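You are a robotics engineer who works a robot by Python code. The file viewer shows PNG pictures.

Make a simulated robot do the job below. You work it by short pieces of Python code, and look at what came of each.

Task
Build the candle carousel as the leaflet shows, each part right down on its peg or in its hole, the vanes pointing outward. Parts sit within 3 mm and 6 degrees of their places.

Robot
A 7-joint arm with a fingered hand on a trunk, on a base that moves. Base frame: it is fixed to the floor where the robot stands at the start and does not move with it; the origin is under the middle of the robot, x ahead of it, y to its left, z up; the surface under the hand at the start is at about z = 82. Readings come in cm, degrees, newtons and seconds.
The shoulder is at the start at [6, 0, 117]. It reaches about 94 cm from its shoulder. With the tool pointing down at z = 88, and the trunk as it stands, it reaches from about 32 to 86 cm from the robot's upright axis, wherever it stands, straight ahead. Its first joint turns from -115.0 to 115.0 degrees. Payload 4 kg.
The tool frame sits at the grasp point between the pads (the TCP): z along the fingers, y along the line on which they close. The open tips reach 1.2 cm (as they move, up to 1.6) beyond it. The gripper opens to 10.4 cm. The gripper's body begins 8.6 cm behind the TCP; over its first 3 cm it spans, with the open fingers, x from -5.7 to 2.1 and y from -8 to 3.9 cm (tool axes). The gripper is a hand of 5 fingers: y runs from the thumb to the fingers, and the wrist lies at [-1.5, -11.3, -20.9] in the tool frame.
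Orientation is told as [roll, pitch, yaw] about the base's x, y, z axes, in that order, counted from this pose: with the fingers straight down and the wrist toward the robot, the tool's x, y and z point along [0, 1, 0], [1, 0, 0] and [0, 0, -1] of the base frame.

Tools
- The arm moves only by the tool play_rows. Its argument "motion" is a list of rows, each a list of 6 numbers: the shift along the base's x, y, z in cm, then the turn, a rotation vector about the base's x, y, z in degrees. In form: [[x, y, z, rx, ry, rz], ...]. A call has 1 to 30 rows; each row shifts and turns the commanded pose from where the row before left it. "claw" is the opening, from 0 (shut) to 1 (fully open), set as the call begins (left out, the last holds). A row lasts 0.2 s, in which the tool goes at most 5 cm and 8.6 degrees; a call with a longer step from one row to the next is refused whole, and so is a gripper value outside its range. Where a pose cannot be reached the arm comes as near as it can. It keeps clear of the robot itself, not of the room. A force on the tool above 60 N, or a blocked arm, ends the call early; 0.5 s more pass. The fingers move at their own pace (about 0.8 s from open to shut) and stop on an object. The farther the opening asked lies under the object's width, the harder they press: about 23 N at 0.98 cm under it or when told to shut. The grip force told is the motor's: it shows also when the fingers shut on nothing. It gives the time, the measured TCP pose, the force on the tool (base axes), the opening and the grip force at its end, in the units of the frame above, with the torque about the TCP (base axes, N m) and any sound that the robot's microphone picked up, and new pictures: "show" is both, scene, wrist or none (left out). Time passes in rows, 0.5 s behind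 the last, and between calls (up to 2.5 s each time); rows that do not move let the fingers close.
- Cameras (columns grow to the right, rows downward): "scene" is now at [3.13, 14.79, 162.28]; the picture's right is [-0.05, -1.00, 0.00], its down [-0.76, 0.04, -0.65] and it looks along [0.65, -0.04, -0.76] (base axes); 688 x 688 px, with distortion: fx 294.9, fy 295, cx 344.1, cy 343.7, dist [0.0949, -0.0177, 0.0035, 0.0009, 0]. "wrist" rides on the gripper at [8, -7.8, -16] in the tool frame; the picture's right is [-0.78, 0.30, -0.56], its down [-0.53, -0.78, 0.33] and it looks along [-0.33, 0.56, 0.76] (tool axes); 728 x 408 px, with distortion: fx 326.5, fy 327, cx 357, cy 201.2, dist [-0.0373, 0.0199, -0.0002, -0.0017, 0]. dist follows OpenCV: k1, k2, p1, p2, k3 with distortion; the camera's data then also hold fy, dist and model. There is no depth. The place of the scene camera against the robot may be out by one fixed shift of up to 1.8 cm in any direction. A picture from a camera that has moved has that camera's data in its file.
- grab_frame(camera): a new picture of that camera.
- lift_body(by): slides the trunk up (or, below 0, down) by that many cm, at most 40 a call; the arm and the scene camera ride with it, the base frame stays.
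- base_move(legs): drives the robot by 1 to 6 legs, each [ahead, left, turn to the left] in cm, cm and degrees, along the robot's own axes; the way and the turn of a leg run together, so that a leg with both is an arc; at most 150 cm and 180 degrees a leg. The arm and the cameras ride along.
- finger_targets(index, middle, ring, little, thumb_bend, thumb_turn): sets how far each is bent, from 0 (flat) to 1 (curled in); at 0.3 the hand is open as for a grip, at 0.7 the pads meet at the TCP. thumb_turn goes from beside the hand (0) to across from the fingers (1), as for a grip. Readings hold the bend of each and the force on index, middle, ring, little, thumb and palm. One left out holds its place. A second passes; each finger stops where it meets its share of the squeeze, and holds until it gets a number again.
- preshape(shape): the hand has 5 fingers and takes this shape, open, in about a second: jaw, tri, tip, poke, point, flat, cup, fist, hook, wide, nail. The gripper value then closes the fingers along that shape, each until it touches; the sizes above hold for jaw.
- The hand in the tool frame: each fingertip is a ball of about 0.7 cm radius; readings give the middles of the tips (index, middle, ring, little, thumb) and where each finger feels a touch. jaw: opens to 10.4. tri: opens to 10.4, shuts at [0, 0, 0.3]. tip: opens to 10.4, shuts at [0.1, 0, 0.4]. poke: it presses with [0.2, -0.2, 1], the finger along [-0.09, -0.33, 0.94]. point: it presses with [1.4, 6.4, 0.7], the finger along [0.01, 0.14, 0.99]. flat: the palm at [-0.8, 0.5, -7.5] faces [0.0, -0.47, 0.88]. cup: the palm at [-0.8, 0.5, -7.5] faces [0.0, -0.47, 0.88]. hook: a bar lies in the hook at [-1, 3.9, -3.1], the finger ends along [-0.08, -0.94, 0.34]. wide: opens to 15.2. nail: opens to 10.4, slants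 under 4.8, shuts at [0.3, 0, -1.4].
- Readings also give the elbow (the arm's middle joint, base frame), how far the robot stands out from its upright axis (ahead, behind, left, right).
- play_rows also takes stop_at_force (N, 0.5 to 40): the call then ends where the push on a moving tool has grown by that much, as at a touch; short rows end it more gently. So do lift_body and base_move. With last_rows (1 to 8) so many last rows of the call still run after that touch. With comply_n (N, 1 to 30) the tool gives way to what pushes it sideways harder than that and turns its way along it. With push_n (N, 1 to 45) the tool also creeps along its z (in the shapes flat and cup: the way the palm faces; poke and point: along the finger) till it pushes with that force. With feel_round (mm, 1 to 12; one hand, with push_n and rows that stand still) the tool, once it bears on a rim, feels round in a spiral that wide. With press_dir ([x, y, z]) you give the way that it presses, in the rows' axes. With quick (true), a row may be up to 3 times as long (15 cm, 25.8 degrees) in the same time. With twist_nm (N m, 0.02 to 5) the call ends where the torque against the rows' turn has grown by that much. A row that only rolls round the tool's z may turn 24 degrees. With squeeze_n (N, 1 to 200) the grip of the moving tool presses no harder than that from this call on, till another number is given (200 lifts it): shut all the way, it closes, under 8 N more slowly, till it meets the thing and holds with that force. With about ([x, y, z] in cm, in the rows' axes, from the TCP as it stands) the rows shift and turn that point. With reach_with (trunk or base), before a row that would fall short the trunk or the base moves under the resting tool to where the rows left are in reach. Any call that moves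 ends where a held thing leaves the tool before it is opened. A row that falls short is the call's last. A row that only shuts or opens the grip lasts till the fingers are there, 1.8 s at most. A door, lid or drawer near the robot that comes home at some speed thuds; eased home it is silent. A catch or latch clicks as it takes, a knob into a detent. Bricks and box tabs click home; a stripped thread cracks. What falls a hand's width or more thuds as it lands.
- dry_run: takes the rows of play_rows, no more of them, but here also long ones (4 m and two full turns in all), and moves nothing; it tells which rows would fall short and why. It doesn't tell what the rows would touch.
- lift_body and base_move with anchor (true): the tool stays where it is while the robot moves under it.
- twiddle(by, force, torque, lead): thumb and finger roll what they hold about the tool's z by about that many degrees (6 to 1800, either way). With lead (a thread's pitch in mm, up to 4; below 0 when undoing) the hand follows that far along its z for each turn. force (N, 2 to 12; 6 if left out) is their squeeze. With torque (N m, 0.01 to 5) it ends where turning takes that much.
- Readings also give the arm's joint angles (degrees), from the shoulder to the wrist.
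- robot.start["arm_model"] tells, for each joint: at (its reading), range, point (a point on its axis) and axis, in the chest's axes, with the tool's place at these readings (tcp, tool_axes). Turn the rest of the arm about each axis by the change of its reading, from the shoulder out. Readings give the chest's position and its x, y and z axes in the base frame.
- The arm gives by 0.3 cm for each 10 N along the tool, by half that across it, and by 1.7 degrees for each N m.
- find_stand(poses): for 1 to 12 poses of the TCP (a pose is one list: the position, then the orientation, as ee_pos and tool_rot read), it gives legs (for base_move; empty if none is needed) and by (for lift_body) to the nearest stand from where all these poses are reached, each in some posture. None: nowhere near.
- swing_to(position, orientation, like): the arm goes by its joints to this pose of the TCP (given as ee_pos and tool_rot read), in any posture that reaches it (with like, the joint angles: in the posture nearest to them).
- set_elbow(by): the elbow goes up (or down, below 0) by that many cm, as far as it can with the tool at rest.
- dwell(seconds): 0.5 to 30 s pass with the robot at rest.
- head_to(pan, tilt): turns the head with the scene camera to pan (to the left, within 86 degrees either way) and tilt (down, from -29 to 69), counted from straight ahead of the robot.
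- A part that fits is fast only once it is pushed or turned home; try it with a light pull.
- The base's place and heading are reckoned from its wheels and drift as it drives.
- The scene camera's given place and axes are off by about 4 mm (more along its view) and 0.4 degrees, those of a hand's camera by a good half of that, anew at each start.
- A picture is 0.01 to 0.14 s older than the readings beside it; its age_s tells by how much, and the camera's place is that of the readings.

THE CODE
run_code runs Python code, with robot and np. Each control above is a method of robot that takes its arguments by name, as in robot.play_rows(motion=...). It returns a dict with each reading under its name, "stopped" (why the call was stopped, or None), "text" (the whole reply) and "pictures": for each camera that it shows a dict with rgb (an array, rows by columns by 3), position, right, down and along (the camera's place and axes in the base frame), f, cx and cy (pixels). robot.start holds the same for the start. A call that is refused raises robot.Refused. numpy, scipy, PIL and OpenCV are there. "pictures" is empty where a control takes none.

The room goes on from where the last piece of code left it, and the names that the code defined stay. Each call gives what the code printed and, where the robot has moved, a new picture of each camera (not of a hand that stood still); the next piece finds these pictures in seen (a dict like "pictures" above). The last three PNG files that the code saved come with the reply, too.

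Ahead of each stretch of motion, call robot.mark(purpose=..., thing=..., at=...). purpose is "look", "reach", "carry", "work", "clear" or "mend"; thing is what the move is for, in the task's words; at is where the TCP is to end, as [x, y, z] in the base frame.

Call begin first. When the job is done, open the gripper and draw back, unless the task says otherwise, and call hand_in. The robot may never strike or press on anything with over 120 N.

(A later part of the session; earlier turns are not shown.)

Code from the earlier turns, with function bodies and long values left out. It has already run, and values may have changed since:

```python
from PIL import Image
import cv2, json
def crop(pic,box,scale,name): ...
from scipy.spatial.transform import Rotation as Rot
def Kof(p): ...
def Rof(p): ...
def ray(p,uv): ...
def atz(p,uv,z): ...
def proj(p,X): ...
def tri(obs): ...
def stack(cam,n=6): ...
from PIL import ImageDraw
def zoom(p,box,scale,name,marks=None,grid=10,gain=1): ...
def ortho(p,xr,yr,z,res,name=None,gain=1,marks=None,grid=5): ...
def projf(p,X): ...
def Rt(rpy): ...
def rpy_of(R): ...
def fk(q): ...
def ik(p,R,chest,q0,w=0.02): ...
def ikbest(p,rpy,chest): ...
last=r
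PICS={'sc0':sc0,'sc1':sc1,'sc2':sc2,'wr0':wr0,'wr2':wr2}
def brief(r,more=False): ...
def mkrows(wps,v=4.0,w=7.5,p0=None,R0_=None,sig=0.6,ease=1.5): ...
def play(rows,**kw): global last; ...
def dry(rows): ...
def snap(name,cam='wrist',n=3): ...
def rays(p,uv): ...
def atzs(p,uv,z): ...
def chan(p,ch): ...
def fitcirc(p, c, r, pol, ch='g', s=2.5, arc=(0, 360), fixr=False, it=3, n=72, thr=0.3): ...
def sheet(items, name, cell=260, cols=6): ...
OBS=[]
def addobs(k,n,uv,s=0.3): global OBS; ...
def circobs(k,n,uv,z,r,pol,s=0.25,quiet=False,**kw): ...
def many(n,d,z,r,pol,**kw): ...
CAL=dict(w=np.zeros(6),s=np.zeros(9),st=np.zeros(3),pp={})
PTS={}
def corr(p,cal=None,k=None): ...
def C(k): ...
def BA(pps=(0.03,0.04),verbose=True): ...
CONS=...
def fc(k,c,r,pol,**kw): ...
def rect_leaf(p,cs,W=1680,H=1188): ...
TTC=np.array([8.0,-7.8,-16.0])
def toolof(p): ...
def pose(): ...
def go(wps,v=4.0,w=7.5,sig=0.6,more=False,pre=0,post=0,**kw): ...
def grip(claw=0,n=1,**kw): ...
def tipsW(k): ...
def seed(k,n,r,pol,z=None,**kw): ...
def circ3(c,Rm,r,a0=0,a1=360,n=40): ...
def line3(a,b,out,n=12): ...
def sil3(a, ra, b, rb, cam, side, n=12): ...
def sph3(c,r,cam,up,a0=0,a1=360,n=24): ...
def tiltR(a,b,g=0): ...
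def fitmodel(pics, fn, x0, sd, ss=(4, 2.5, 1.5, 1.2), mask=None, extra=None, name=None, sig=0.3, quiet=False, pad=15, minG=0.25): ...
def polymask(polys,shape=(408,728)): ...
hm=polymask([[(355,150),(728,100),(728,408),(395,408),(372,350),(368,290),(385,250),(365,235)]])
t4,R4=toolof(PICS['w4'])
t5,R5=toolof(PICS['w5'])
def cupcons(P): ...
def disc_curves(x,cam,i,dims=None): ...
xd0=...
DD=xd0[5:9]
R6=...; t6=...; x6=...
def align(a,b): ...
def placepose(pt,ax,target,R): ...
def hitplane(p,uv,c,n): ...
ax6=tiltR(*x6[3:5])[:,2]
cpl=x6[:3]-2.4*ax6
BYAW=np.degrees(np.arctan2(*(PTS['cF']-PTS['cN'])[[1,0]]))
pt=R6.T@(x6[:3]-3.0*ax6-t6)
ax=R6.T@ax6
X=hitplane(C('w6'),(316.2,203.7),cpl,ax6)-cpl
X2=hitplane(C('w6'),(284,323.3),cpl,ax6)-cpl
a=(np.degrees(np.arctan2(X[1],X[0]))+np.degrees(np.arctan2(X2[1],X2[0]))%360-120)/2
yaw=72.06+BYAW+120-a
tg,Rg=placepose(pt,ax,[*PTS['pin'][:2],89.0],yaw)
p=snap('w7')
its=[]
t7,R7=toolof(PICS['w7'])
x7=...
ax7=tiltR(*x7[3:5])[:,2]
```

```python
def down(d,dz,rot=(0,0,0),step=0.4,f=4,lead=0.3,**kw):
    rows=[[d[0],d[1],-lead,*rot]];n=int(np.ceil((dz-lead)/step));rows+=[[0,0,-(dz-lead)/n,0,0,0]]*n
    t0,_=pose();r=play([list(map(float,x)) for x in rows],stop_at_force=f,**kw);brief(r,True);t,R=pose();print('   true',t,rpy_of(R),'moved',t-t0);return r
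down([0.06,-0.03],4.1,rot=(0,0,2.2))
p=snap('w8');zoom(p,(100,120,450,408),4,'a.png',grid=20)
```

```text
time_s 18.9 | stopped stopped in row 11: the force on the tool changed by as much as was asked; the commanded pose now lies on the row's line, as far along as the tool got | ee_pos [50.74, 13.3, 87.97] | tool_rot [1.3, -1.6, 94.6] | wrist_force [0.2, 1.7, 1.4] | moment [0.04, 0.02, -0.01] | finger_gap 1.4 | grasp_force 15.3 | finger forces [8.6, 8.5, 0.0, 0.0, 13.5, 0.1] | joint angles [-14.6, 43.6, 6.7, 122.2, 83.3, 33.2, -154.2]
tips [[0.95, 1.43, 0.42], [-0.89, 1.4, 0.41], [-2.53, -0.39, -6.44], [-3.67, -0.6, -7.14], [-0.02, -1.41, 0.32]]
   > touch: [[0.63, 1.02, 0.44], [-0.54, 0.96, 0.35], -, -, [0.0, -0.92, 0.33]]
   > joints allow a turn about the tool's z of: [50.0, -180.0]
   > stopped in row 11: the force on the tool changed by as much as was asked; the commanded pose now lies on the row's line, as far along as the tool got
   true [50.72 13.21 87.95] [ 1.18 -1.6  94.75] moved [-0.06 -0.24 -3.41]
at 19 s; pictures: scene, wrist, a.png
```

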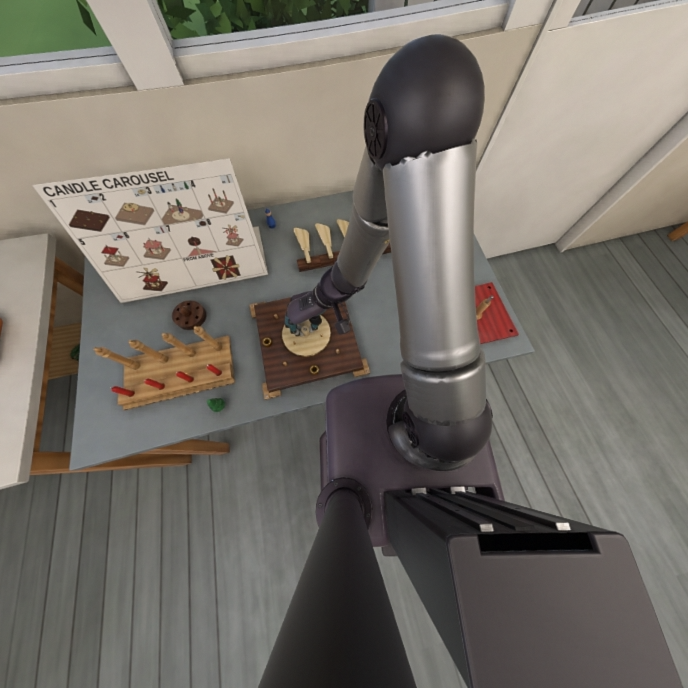

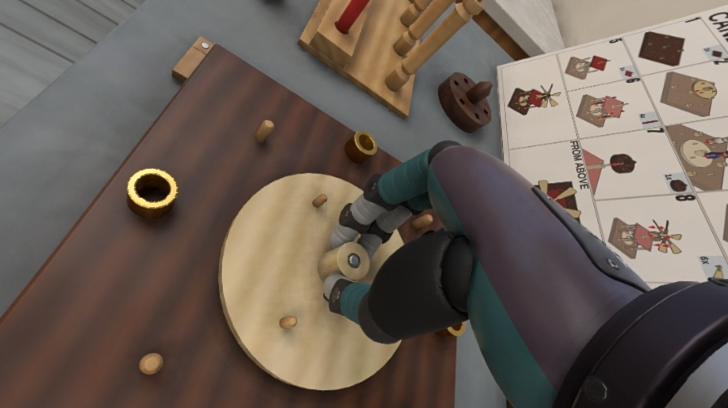

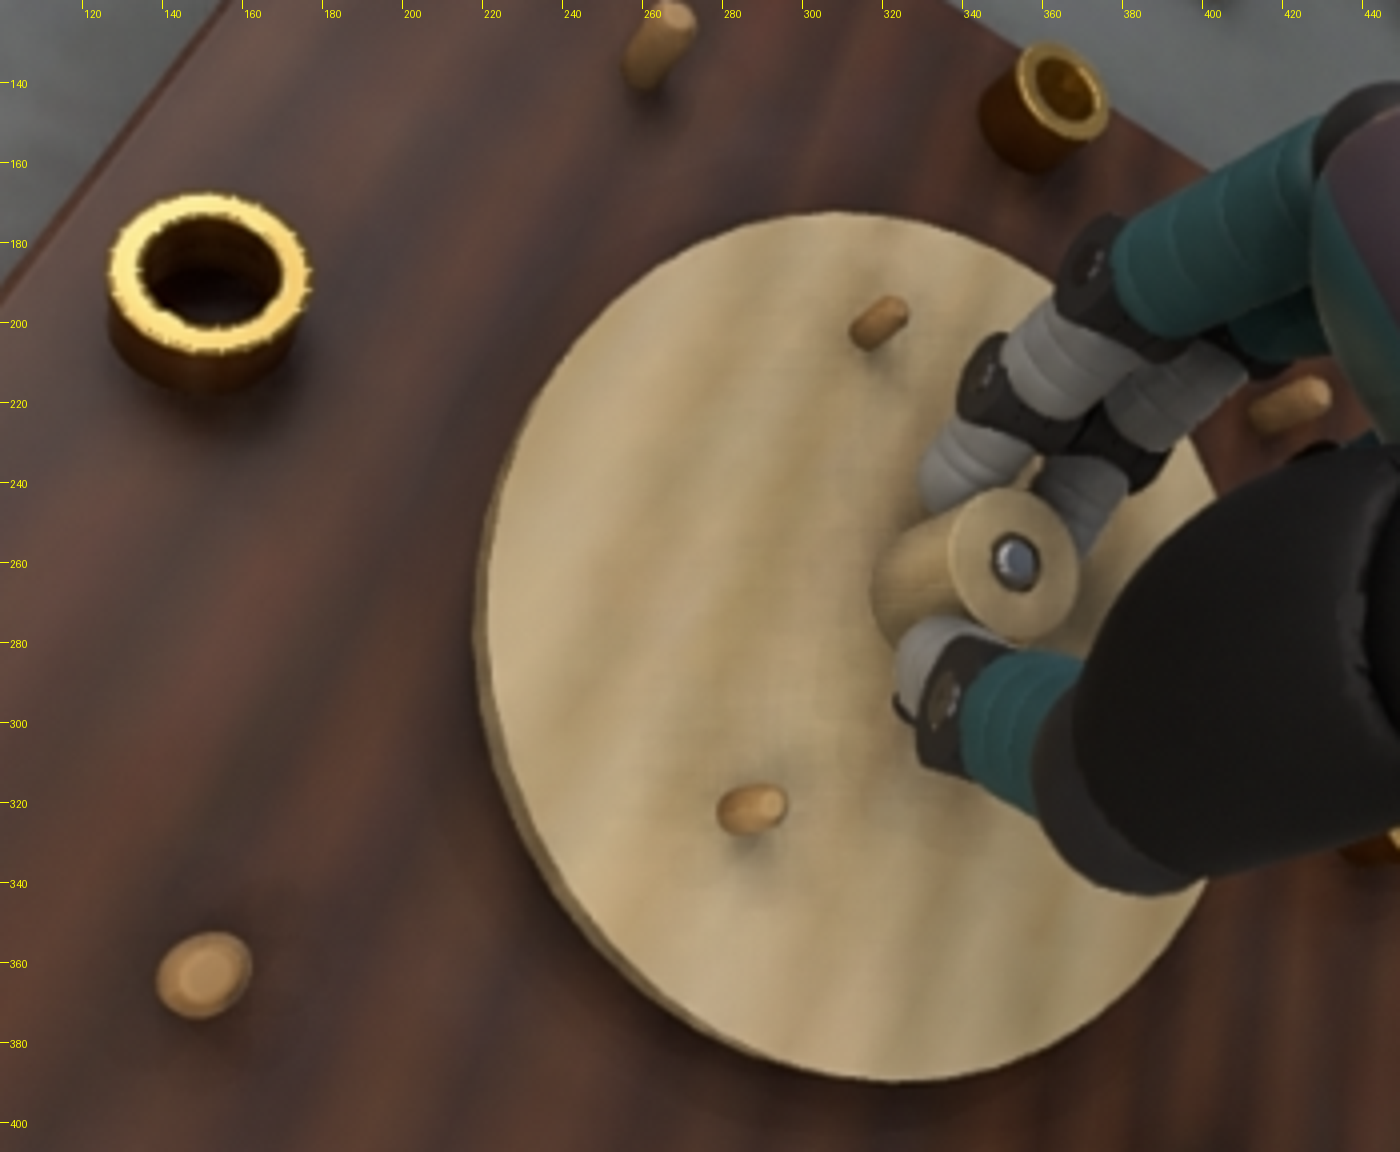

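```python
its=[]
for n in ('cN','cL'): seed('w8',n,0.74,1,s=0.4)
addobs('w8','pNR',(150.8,363.2),0.5);addobs('w8','pNL',(268,124),0.6);addobs('w8','pFL',(428.5,218),0.5);its=[]
_=BA(verbose=False);print(CAL['pp']['w8'])
t8,R8=toolof(PICS['w8'])
x8=fitmodel([C('w8')],lambda x,c,i:disc_curves(x,c,i,DD),[*(t8+R8@(pt+3*ax)),0,0],[.15,.15,.1,3,3],ss=(3,2,1.2,1.0),mask=[hm])
print(PTS['pin'],PTS['wash'])
r=down([0.05,0.15],0.8,step=0.15,lead=0.1,f=5)
p=snap('w9');zoom(p,(300,210,400,310),8,'a.png',grid=20)
t9,R9=toolof(p)
x9=fitmodel([C('w9')],lambda x,c,i:disc_curves(x,c,i,DD),[*(t9+R9@(pt+3*ax)),0,0],[.15,.15,.15,3,3],ss=(3,2,1.2,1.0),mask=[hm])
```

```text
w8 cN [39.86 11.12 86.14] r 0.789 rms 0.19 n 72
w8 cL [48.58 23.94 86.14] r 0.726 rms 0.15 n 72
cost 26.5 nres 266 npar 141
w [ 0.16 -0.1   0.37  0.05  0.14 -0.24] +- [0.14 0.09 0.18 0.1  0.08 0.08]
s [ 0.06  0.01 -0.26 -0.26 -0.07  0.36  0.94 -0.36  0.71] st [ 0.12 -0.19 -0.03]
[ 0.04  0.03 -0.03  0.   -0.02 -0.  ]
fit [50.754, 13.36, 88.575, -0.087, -0.116] 
  +- [0.01, 0.009, 0.017, 0.208, 0.263] n 108 med 0.11
[50.78 13.44 88.39] [50.78 13.43 85.23]
time_s 20.2 | stopped stopped in row 4: the force on the tool changed by as much as was asked; the commanded pose now lies on the row's line, as far along as the tool got | ee_pos [50.73, 13.33, 87.95] | tool_rot [1.3, -1.6, 94.6] | wrist_force [-0.2, -0.6, 0.5] | moment [0.02, 0.0, 0.01] | finger_gap 1.41 | grasp_force 14.6 | finger forces [8.3, 8.3, 0.0, 0.0, 14.1, 0.0] | joint angles [-14.6, 43.7, 6.8, 122.2, 83.3, 33.0, -154.1]
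tips [[0.9, 1.35, 0.37], [-0.89, 1.4, 0.41], [-2.53, -0.39, -6.44], [-3.67, -0.6, -7.14], [-0.04, -1.48, 0.36]]
   > touch: [[0.58, 1.01, 0.37], [-0.61, 1.02, 0.37], -, -, [0.06, -1.0, 0.3]]
   > joints allow a turn about the tool's z of: [50.0, -180.0]
   > stopped in row 4: the force on the tool changed by as much as was asked; the commanded pose now lies on the row's line, as far along as the tool got
   true [50.71 13.23 87.94] [ 1.18 -1.57 94.75] moved [-0.01  0.02 -0.01]
fit [50.711, 13.327, 88.607, -0.098, -0.1] 
  +- [0.011, 0.009, 0.018, 0.204, 0.266] n 107 med 0.10
at 20 s; pictures: scene, wrist, a.png
```

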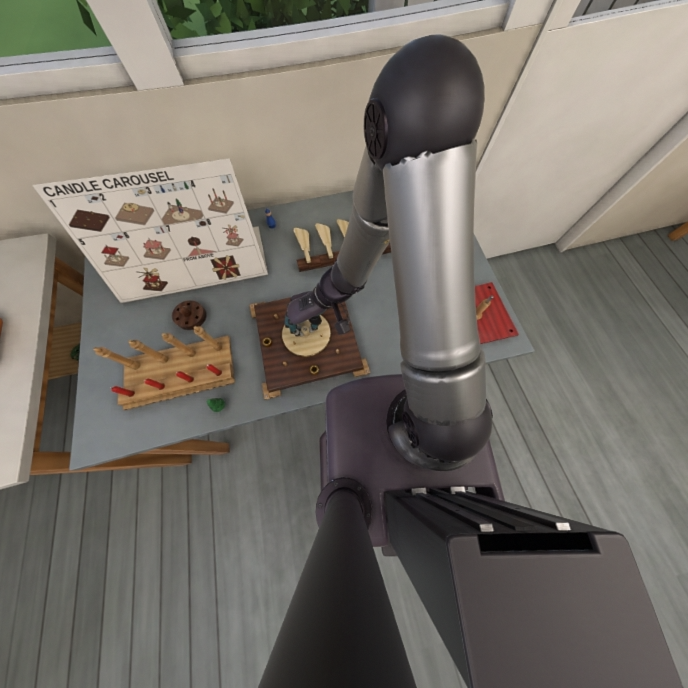

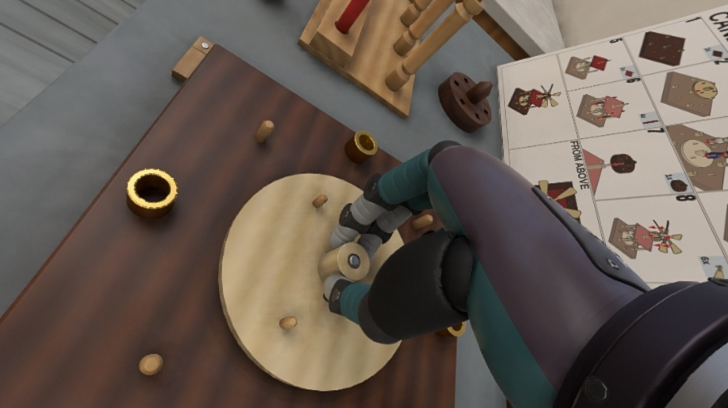

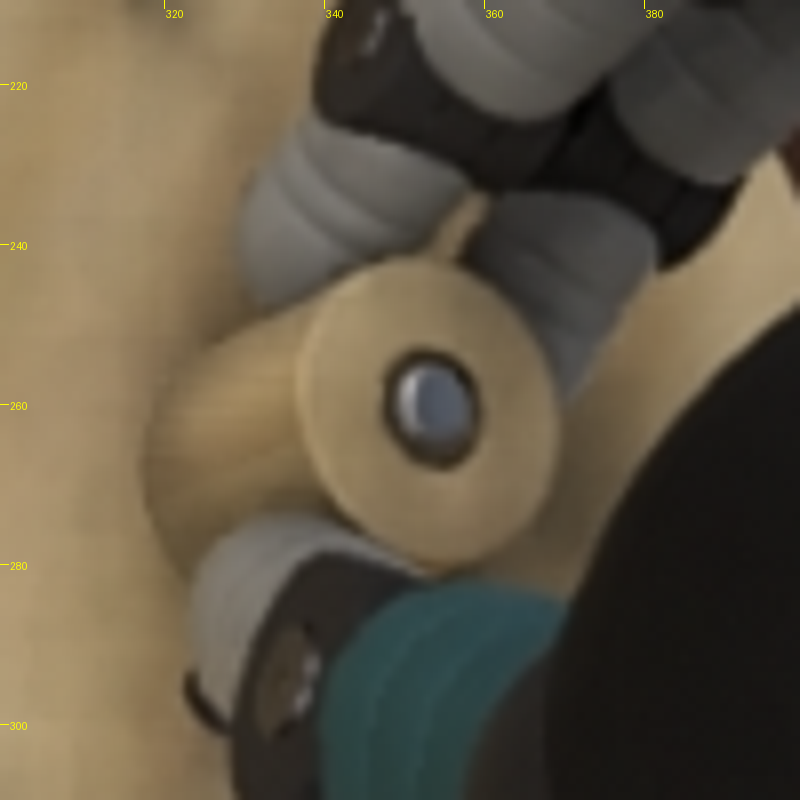

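```python
def side(p,c,zr=(-1,9),w=3,res=0.02,grid=1):
    # picture resampled on the upright plane through c that faces the camera
    c=np.array(c,float);v=np.array(p['position'])-c;v[2]=0;v/=np.linalg.norm(v);s=np.array([-v[1],v[0],0])
    zs=np.arange(zr[1],zr[0],-res);xs=np.arange(-w,w,res);Z,X=np.meshgrid(zs,xs,indexing='ij')
    P=c+X[...,None]*s+Z[...,None]*np.array([0,0,1.]);uv=projf(p,P.reshape(-1,3)).reshape(Z.shape+(2,)).astype(np.float32)
    im=Image.fromarray(cv2.remap(p['rgb'],uv[...,0],uv[...,1],cv2.INTER_CUBIC));d=ImageDraw.Draw(im)
    for z in np.arange(np.ceil(zr[0]),zr[1],grid): r=(zr[1]-z)/res;d.line([0,r,10,r],fill=(255,255,0));d.text((12,r-5),'%g'%z,fill=(255,255,0));d.ellipse([w/res-1,r-1,w/res+1,r+1],fill=(0,255,255))
    for x in np.arange(-np.floor(w),w,0.5): cc=(x+w)/res;d.line([cc,0,cc,8],fill=(255,255,0))
    dd=np.array(p['position'])-c;d.text((40,12),'el %.0f'%np.degrees(np.arctan2(dd[2],np.hypot(*dd[:2]))),fill=(255,255,0))
    return im
def hcat(ims,name):
    W=Image.new('RGB',(sum(i.width for i in ims),max(i.height for i in ims)));x=0
    for i in ims: W.paste(i,(x,0));x+=i.width
    W.save(name)
ZT=82.2
sn=tri([(C('wr0'),(282.8,27)),(C('wr2'),(196.5,32)),(C('w3'),(418.5,62.5)),(C('sc2'),(359.7,202.8))]);print(sn)
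print(atz(C('sc2'),(271.5,225),ZT),atz(C('sc1'),(300.8,184.8),ZT),atz(C('sc0'),(306.8,308.5),ZT))
print(tri([(C('sc2'),(267,210.5)),(C('sc1'),(298,168.5)),(C('sc0'),(304.3,297.7))]))
print(atz(C('w7'),(246.5,16),ZT),atz(C('sc2'),(217,405),ZT))
SN=np.r_[sn[0][:2],ZT];BL=np.array([91.3,24.9,ZT]);TR=atz(C('w7'),(246.5,16),ZT)
hcat([side(C(k),SN) for k in ('w3','wr2','wr0','sc2')],'a.png')
hcat([side(C(k),BL) for k in ('sc0','sc1','sc2')]+[side(C(k),TR) for k in ('w7','sc0','sc2')],'b.png')
zoom(PICS['w7'],(590,100,728,220),9,'c.png')
```

```text
(array([99.58, -5.32, 82.35]), [array([-0.5, -0.3]), array([0.2, 0.1]), array([-0.4,  0. ]), array([ 0.3, -0.2])])
[91.81 24.65 82.2 ] [91.97 24.62 82.2 ] [92.47 24.39 82.2 ]
(array([91.74, 24.62, 88.4 ]), [array([-0.3, -0.3]), array([0. , 0.1]), array([0.2, 0.1])])
[33.56 36.1  82.2 ] [33.23 36.8  82.2 ]
at 20 s; pictures: a.png, b.png, c.png
```

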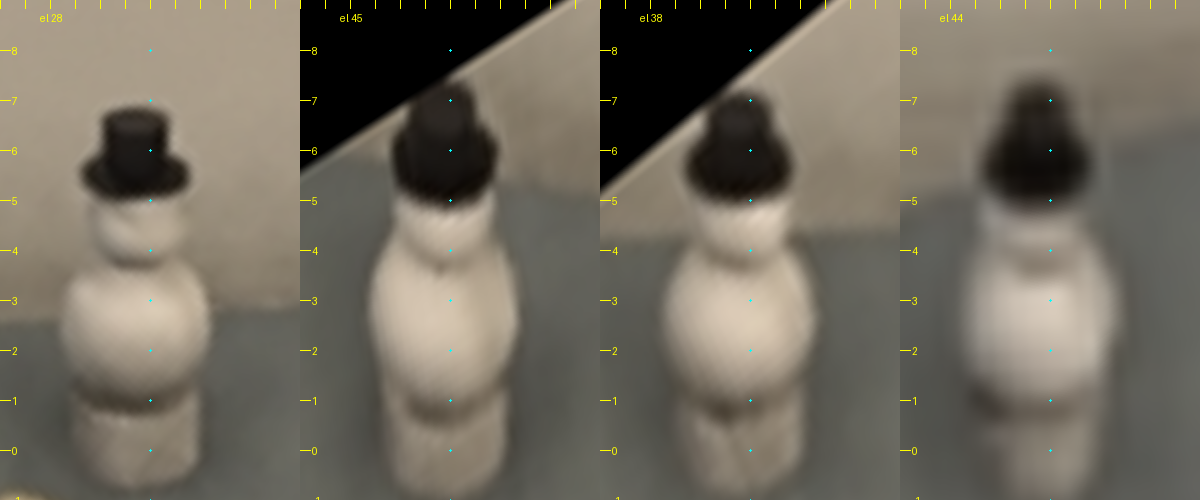

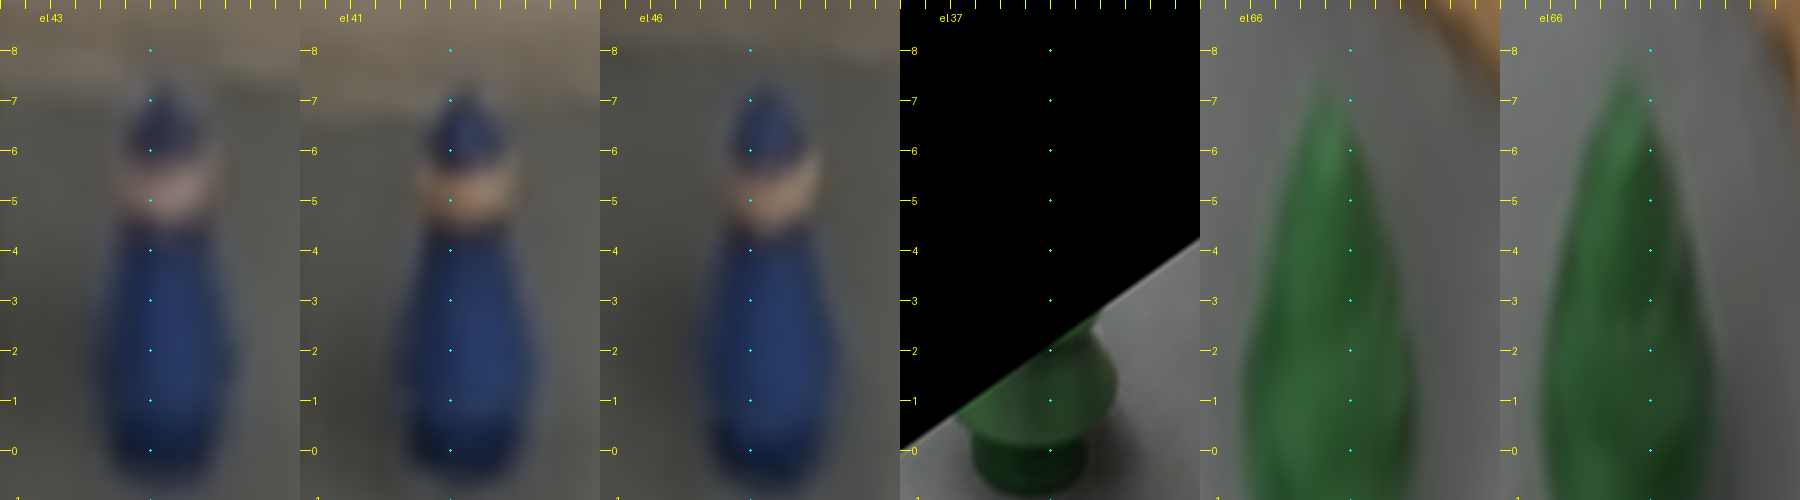

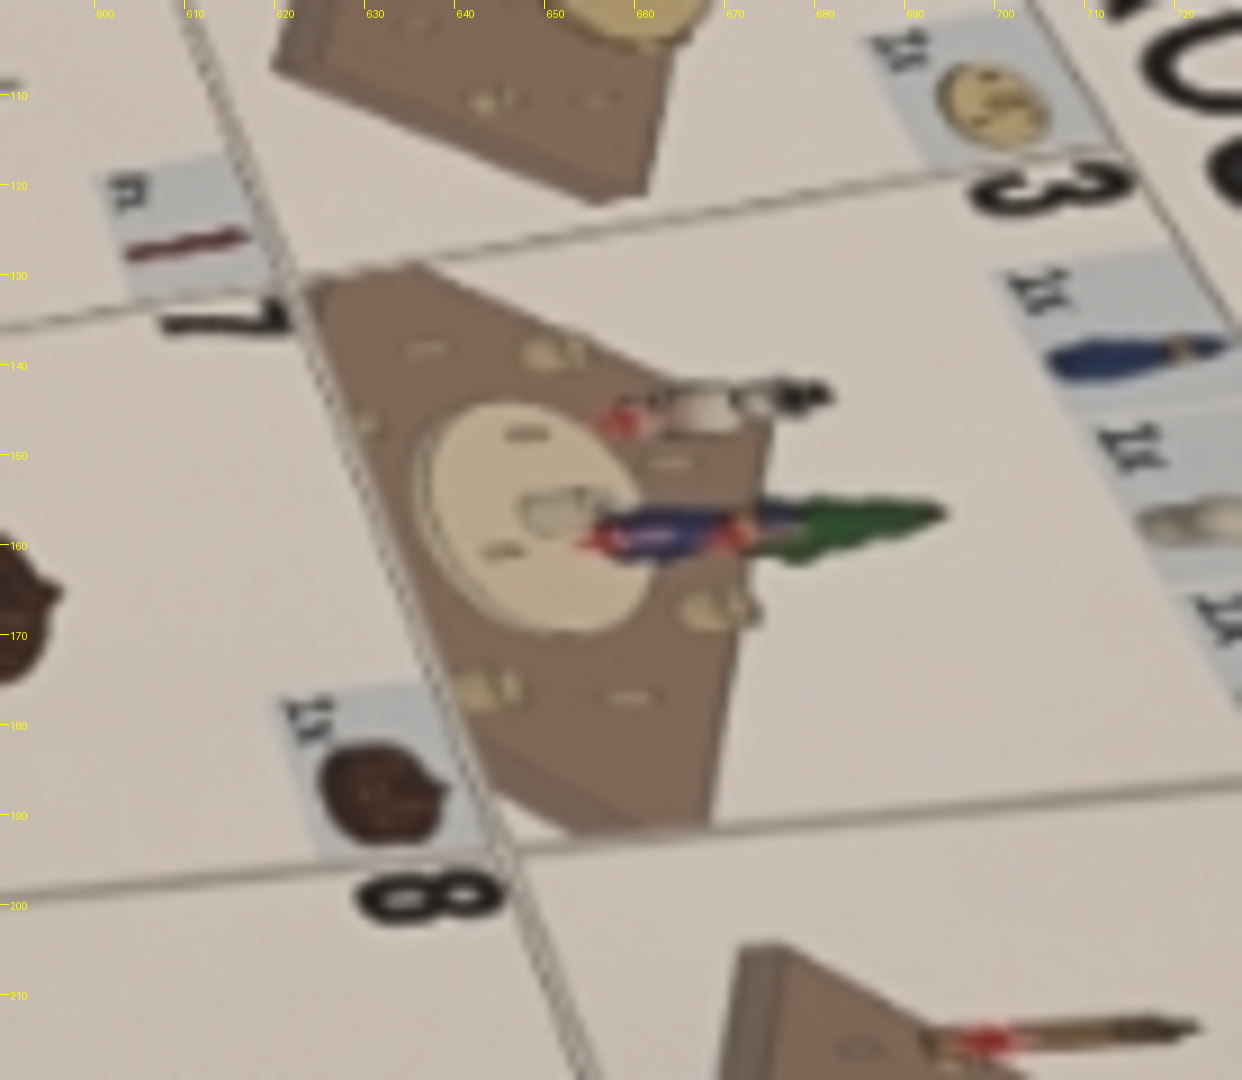

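```python
p=snap('s9','scene',4);t,R=pose()
cam=t+R@TTC
mk=proj(C('s9'),[cam,t,t+R@np.array([-1.5,-11.3,-20.9]),cam+[3,0,0],cam+[-3,0,0],cam+[0,3,0],cam+[0,-3,0]])
zoom(p,(265,260,385,370),10,'a.png',marks=mk,gain=1.5)
BL=np.array([91.75,24.65,ZT])
def lean(R,dirdeg,ang):
    d=np.array([np.cos(np.radians(dirdeg)),np.sin(np.radians(dirdeg)),0]);return Rot.from_rotvec(np.cross([0,0,1],d)*np.radians(ang)).as_matrix()@R
for yw,ln in ((55,0),(55,3),(60,4),(65,5)):
    Rg=lean(Rt([0,0,yw]),205,ln)
    rows=mkrows([(t+[0,0,8],R),([84,14,98],Rg),(BL+[0,0,11],Rg),(BL+[0,0,2.4],Rg)],p0=t,R0_=R)
    print(yw,ln,dry(rows)['text'][:300]);print(ikbest(BL+[0,0,2.4],rpy_of(Rg),np.array(last['chest position'])))
```

```text
55 0 every row is in reach
fingertips at the last pose, as now bent (base frame): [[91.8, 26.4, 84.1], [93.4, 25.5, 84.1], [93.7, 23.1, 91.0], [94.5, 22.2, 91.6], [91.0, 23.6, 84.2]]
(array([-21.24,  90.17,  -0.04,  18.93,  29.55,  42.81, -50.65]), np.float64(0.004705193118225393))
55 3 every row is in reach
fingertips at the last pose, as now bent (base frame): [[91.9, 26.4, 84.1], [93.4, 25.5, 84.2], [93.3, 22.9, 91.0], [94.2, 22.1, 91.7], [91.0, 23.6, 84.1]]
(array([-21.18,  86.73,  -0.02,  26.96,  34.7 ,  36.45, -57.13]), np.float64(0.003079041208389191))
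60 4 every row is in reach
fingertips at the last pose, as now bent (base frame): [[91.7, 26.4, 84.1], [93.3, 25.6, 84.2], [93.4, 23.0, 91.1], [94.3, 22.3, 91.7], [91.1, 23.6, 84.1]]
(array([-20.55,  88.11,  -0.03,  24.32,  37.37,  39.63, -63.58]), np.float64(0.00351599269466745))
65 5 every row is in reach
fingertips at the last pose, as now bent (base frame): [[91.6, 26.4, 84.1], [93.3, 25.8, 84.2], [93.4, 23.2, 91.1], [94.4, 22.5, 91.7], [91.2, 23.5, 84.1]]
(array([-19.98,  89.9 ,  -0.04,  20.8 ,  39.07,  43.31, -68.93]), np.float64(0.0042621485032777046))
at 20 s; pictures: scene, wrist, a.png
```

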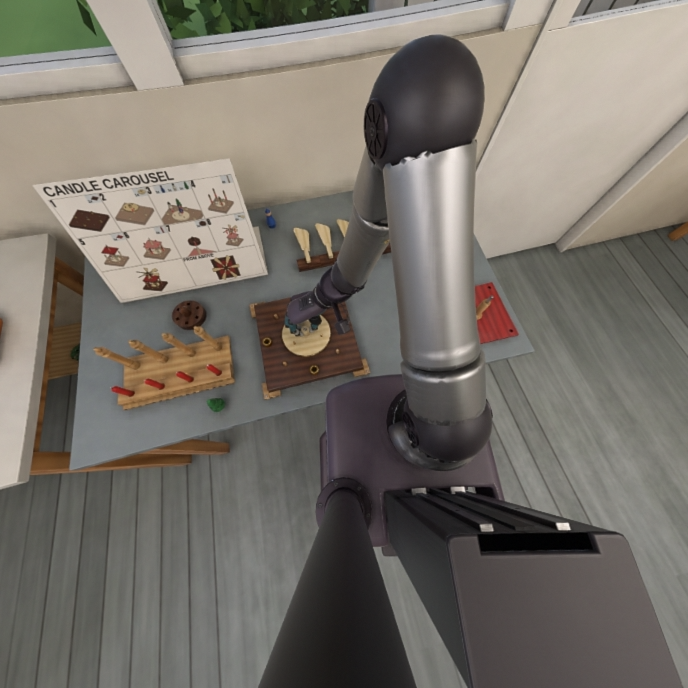

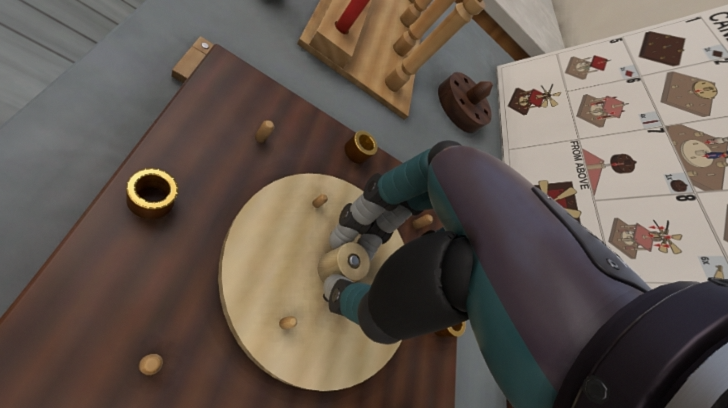

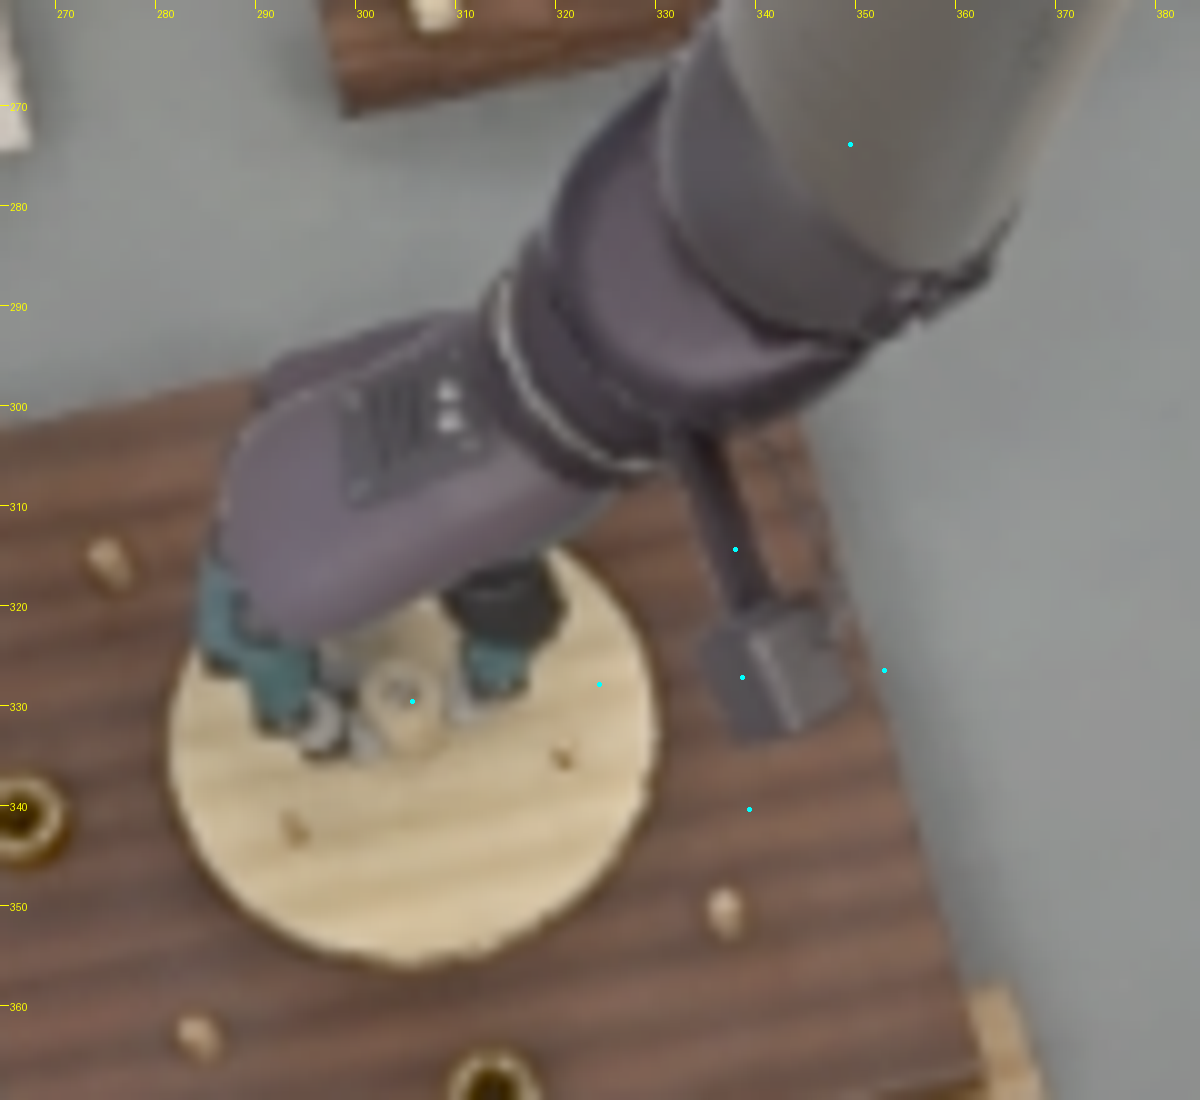

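```python
def intool(k,uv,x):
    p=C(k);t,R=toolof(PICS[k]);o,d=ray(p,uv);o=R.T@(o-t);d=R.T@d;s=(x-o[0])/d[0];return o+s*d,s/326.5
zoom(PICS['w4'],(290,120,728,408),3.6,'a.png',gain=1.8,grid=20)
zoom(PICS['w5'],(290,120,560,408),3.6,'b.png',gain=1.8,grid=20)
for k,L in (('w4',[('DIP',(361,199),.9),('PIP',(386,174),.9),('MCP',(445,165),.9),('tIP',(335,324),0),('tMCP',(385,328),0),('tbase',(440,275),0),('ringPIP',(430,233),-2.7)]),('w5',[('DIP',(353,218),.9),('PIP',(380,187),.9),('tIP',(342,298),0),('tMCP',(385,312),0)])):
    for n,uv,x in L: print(k,n,*intool(k,uv,x))
```

```text
w4 DIP [ 0.9   4.01 -0.58] 0.06223970171947707
w4 PIP [ 0.9   5.02 -2.67] 0.05952845342147742
w4 MCP [ 0.9   2.86 -7.67] 0.04560241417220536
w4 tIP [ 0.   -3.55 -0.99] 0.05281690042174764
w4 tMCP [ 0.   -3.9  -5.09] 0.042174217755475314
w4 tbase [ 0.   -2.02 -7.57] 0.038671642270360886
w4 ringPIP [-2.7   2.8  -3.33] 0.05915643152241735
w5 DIP [ 0.9   2.56 -0.5 ] 0.059997457166667045
w5 PIP [ 0.9   4.05 -2.51] 0.05798950198189664
w5 tIP [ 0.   -2.17 -0.81] 0.05437464462754969
w5 tMCP [ 0.   -3.23 -4.83] 0.04333007279863751
at 20 s; pictures: a.png, b.png
```

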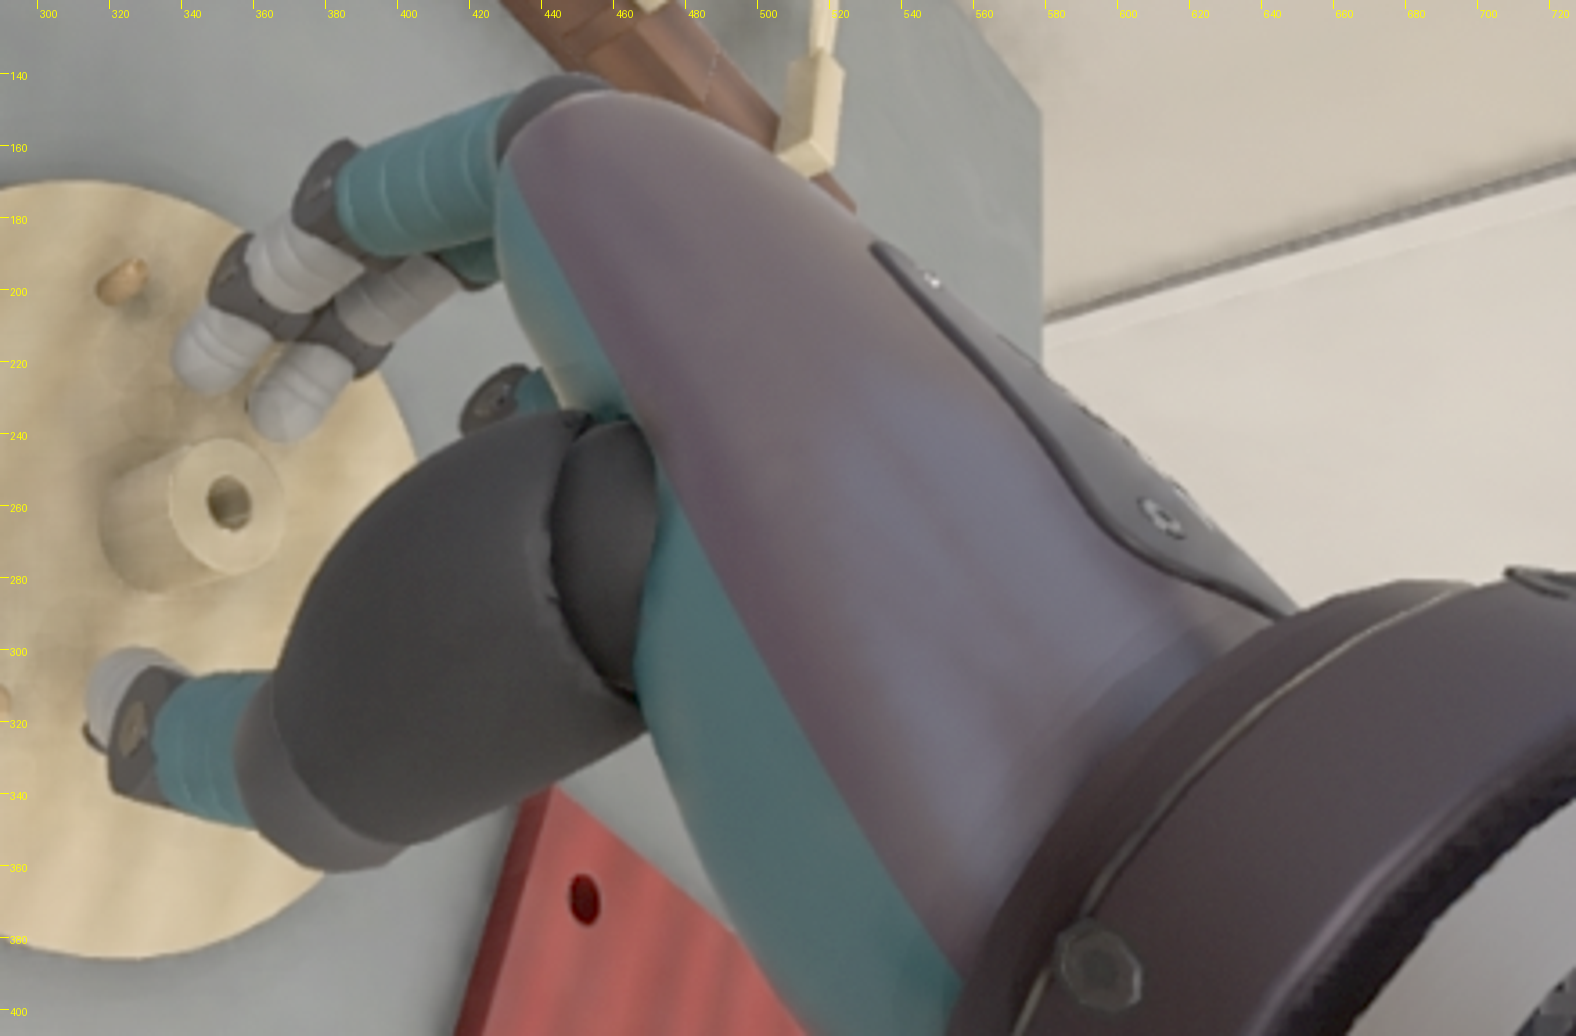

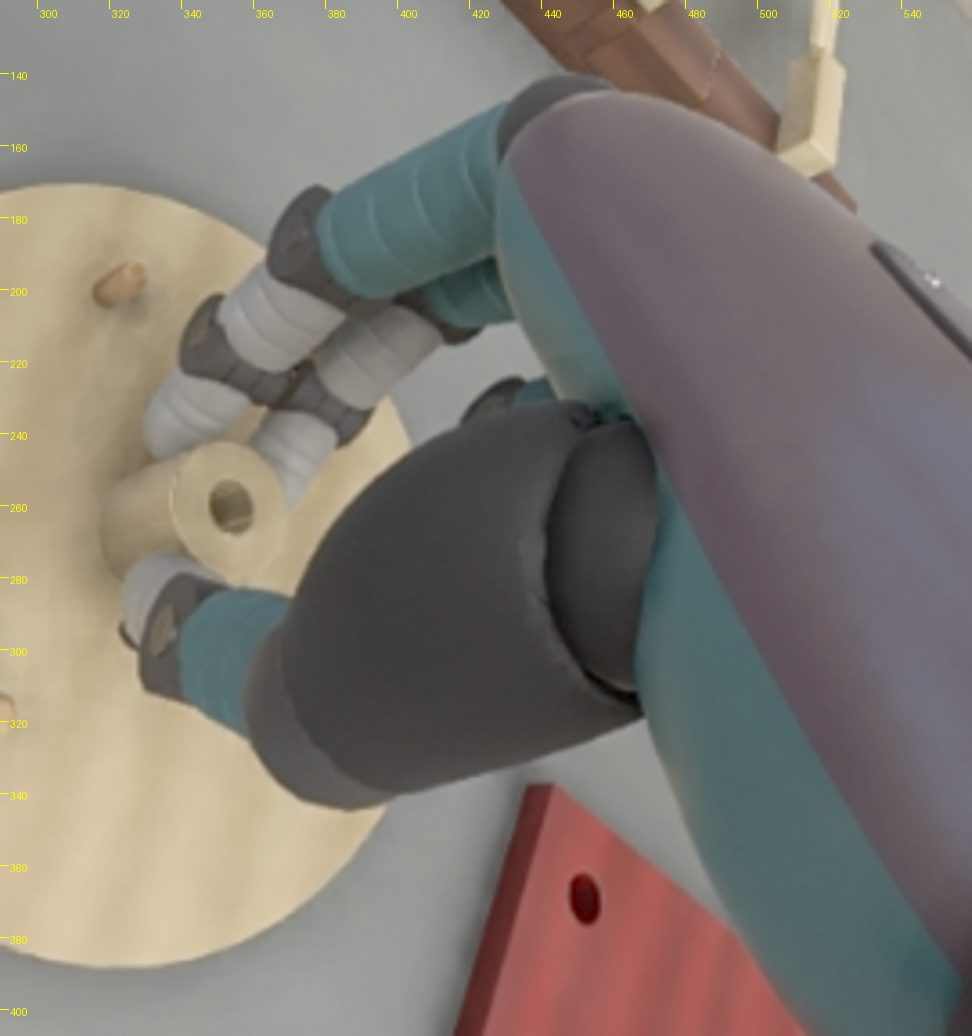

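```python
t,R=pose()
robot.mark(purpose="clear",thing="turntable disc",at=(t+[0,0,6]).tolist())
r=play([[0]*6,[0]*6,[0,0,1.0,0,0,0],[0,0,2.0,0,0,0],[0.5,0,3.0,0,0,0]],claw=0.44);brief(r)
p=snap('w10')
Rb=lean(Rt([0,0,58]),205,3)
robot.mark(purpose="reach",thing="blue figure",at=(BL+[0,0,2.5]).tolist())
go([([70,14,96.5],Rt([0,0,72])),([85,17,95],Rb),(BL+[0,0,10.3],Rb,2.5)],more=True)
p=snap('w11');zoom(p,(100,50,500,408),3,'a.png',grid=20,gain=1.3)
zoom(PICS['w10'],(100,50,500,408),3,'b.png',grid=20)
```

```text
time_s 22.6 | stopped None | ee_pos [51.29, 13.45, 93.71] | tool_rot [1.3, -1.6, 94.6] | wrist_force [0.5, 0.3, 0.0] | moment [0.0, 0.02, 0.0] | finger_gap 4.61 | grasp_force 0.1 | finger forces [0.0, 0.0, 0.0, 0.1, 0.0, 0.0] | joint angles [-16.5, 33.0, 4.6, 123.0, 71.9, 36.9, -138.4]
   > joints allow a turn about the tool's z of: [60.0, -180.0]
time_s 26.4 | stopped None | ee_pos [91.72, 24.82, 92.4] | tool_rot [-1.5, -2.4, 58.2] | wrist_force [0.2, 0.0, 0.1] | moment [-0.03, 0.0, -0.01] | finger_gap 4.61 | grasp_force 0.1 | finger forces [0.0, 0.0, 0.0, 0.0, 0.1, 0.0] | joint angles [-25.4, 78.5, -18.4, 31.1, 54.6, 45.8, -62.4]
tips [[0.89, 2.95, 0.41], [-0.92, 2.97, 0.39], [-2.49, -0.67, -5.49], [-3.58, -0.77, -6.15], [-0.02, -3.1, 0.27]]
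   > joints allow a turn about the tool's z of: [90.0, -10.0]
   true [91.8  24.77 92.51] [-1.43 -2.57 58.29]
at 26 s; pictures: scene, wrist, a.png, b.png
```

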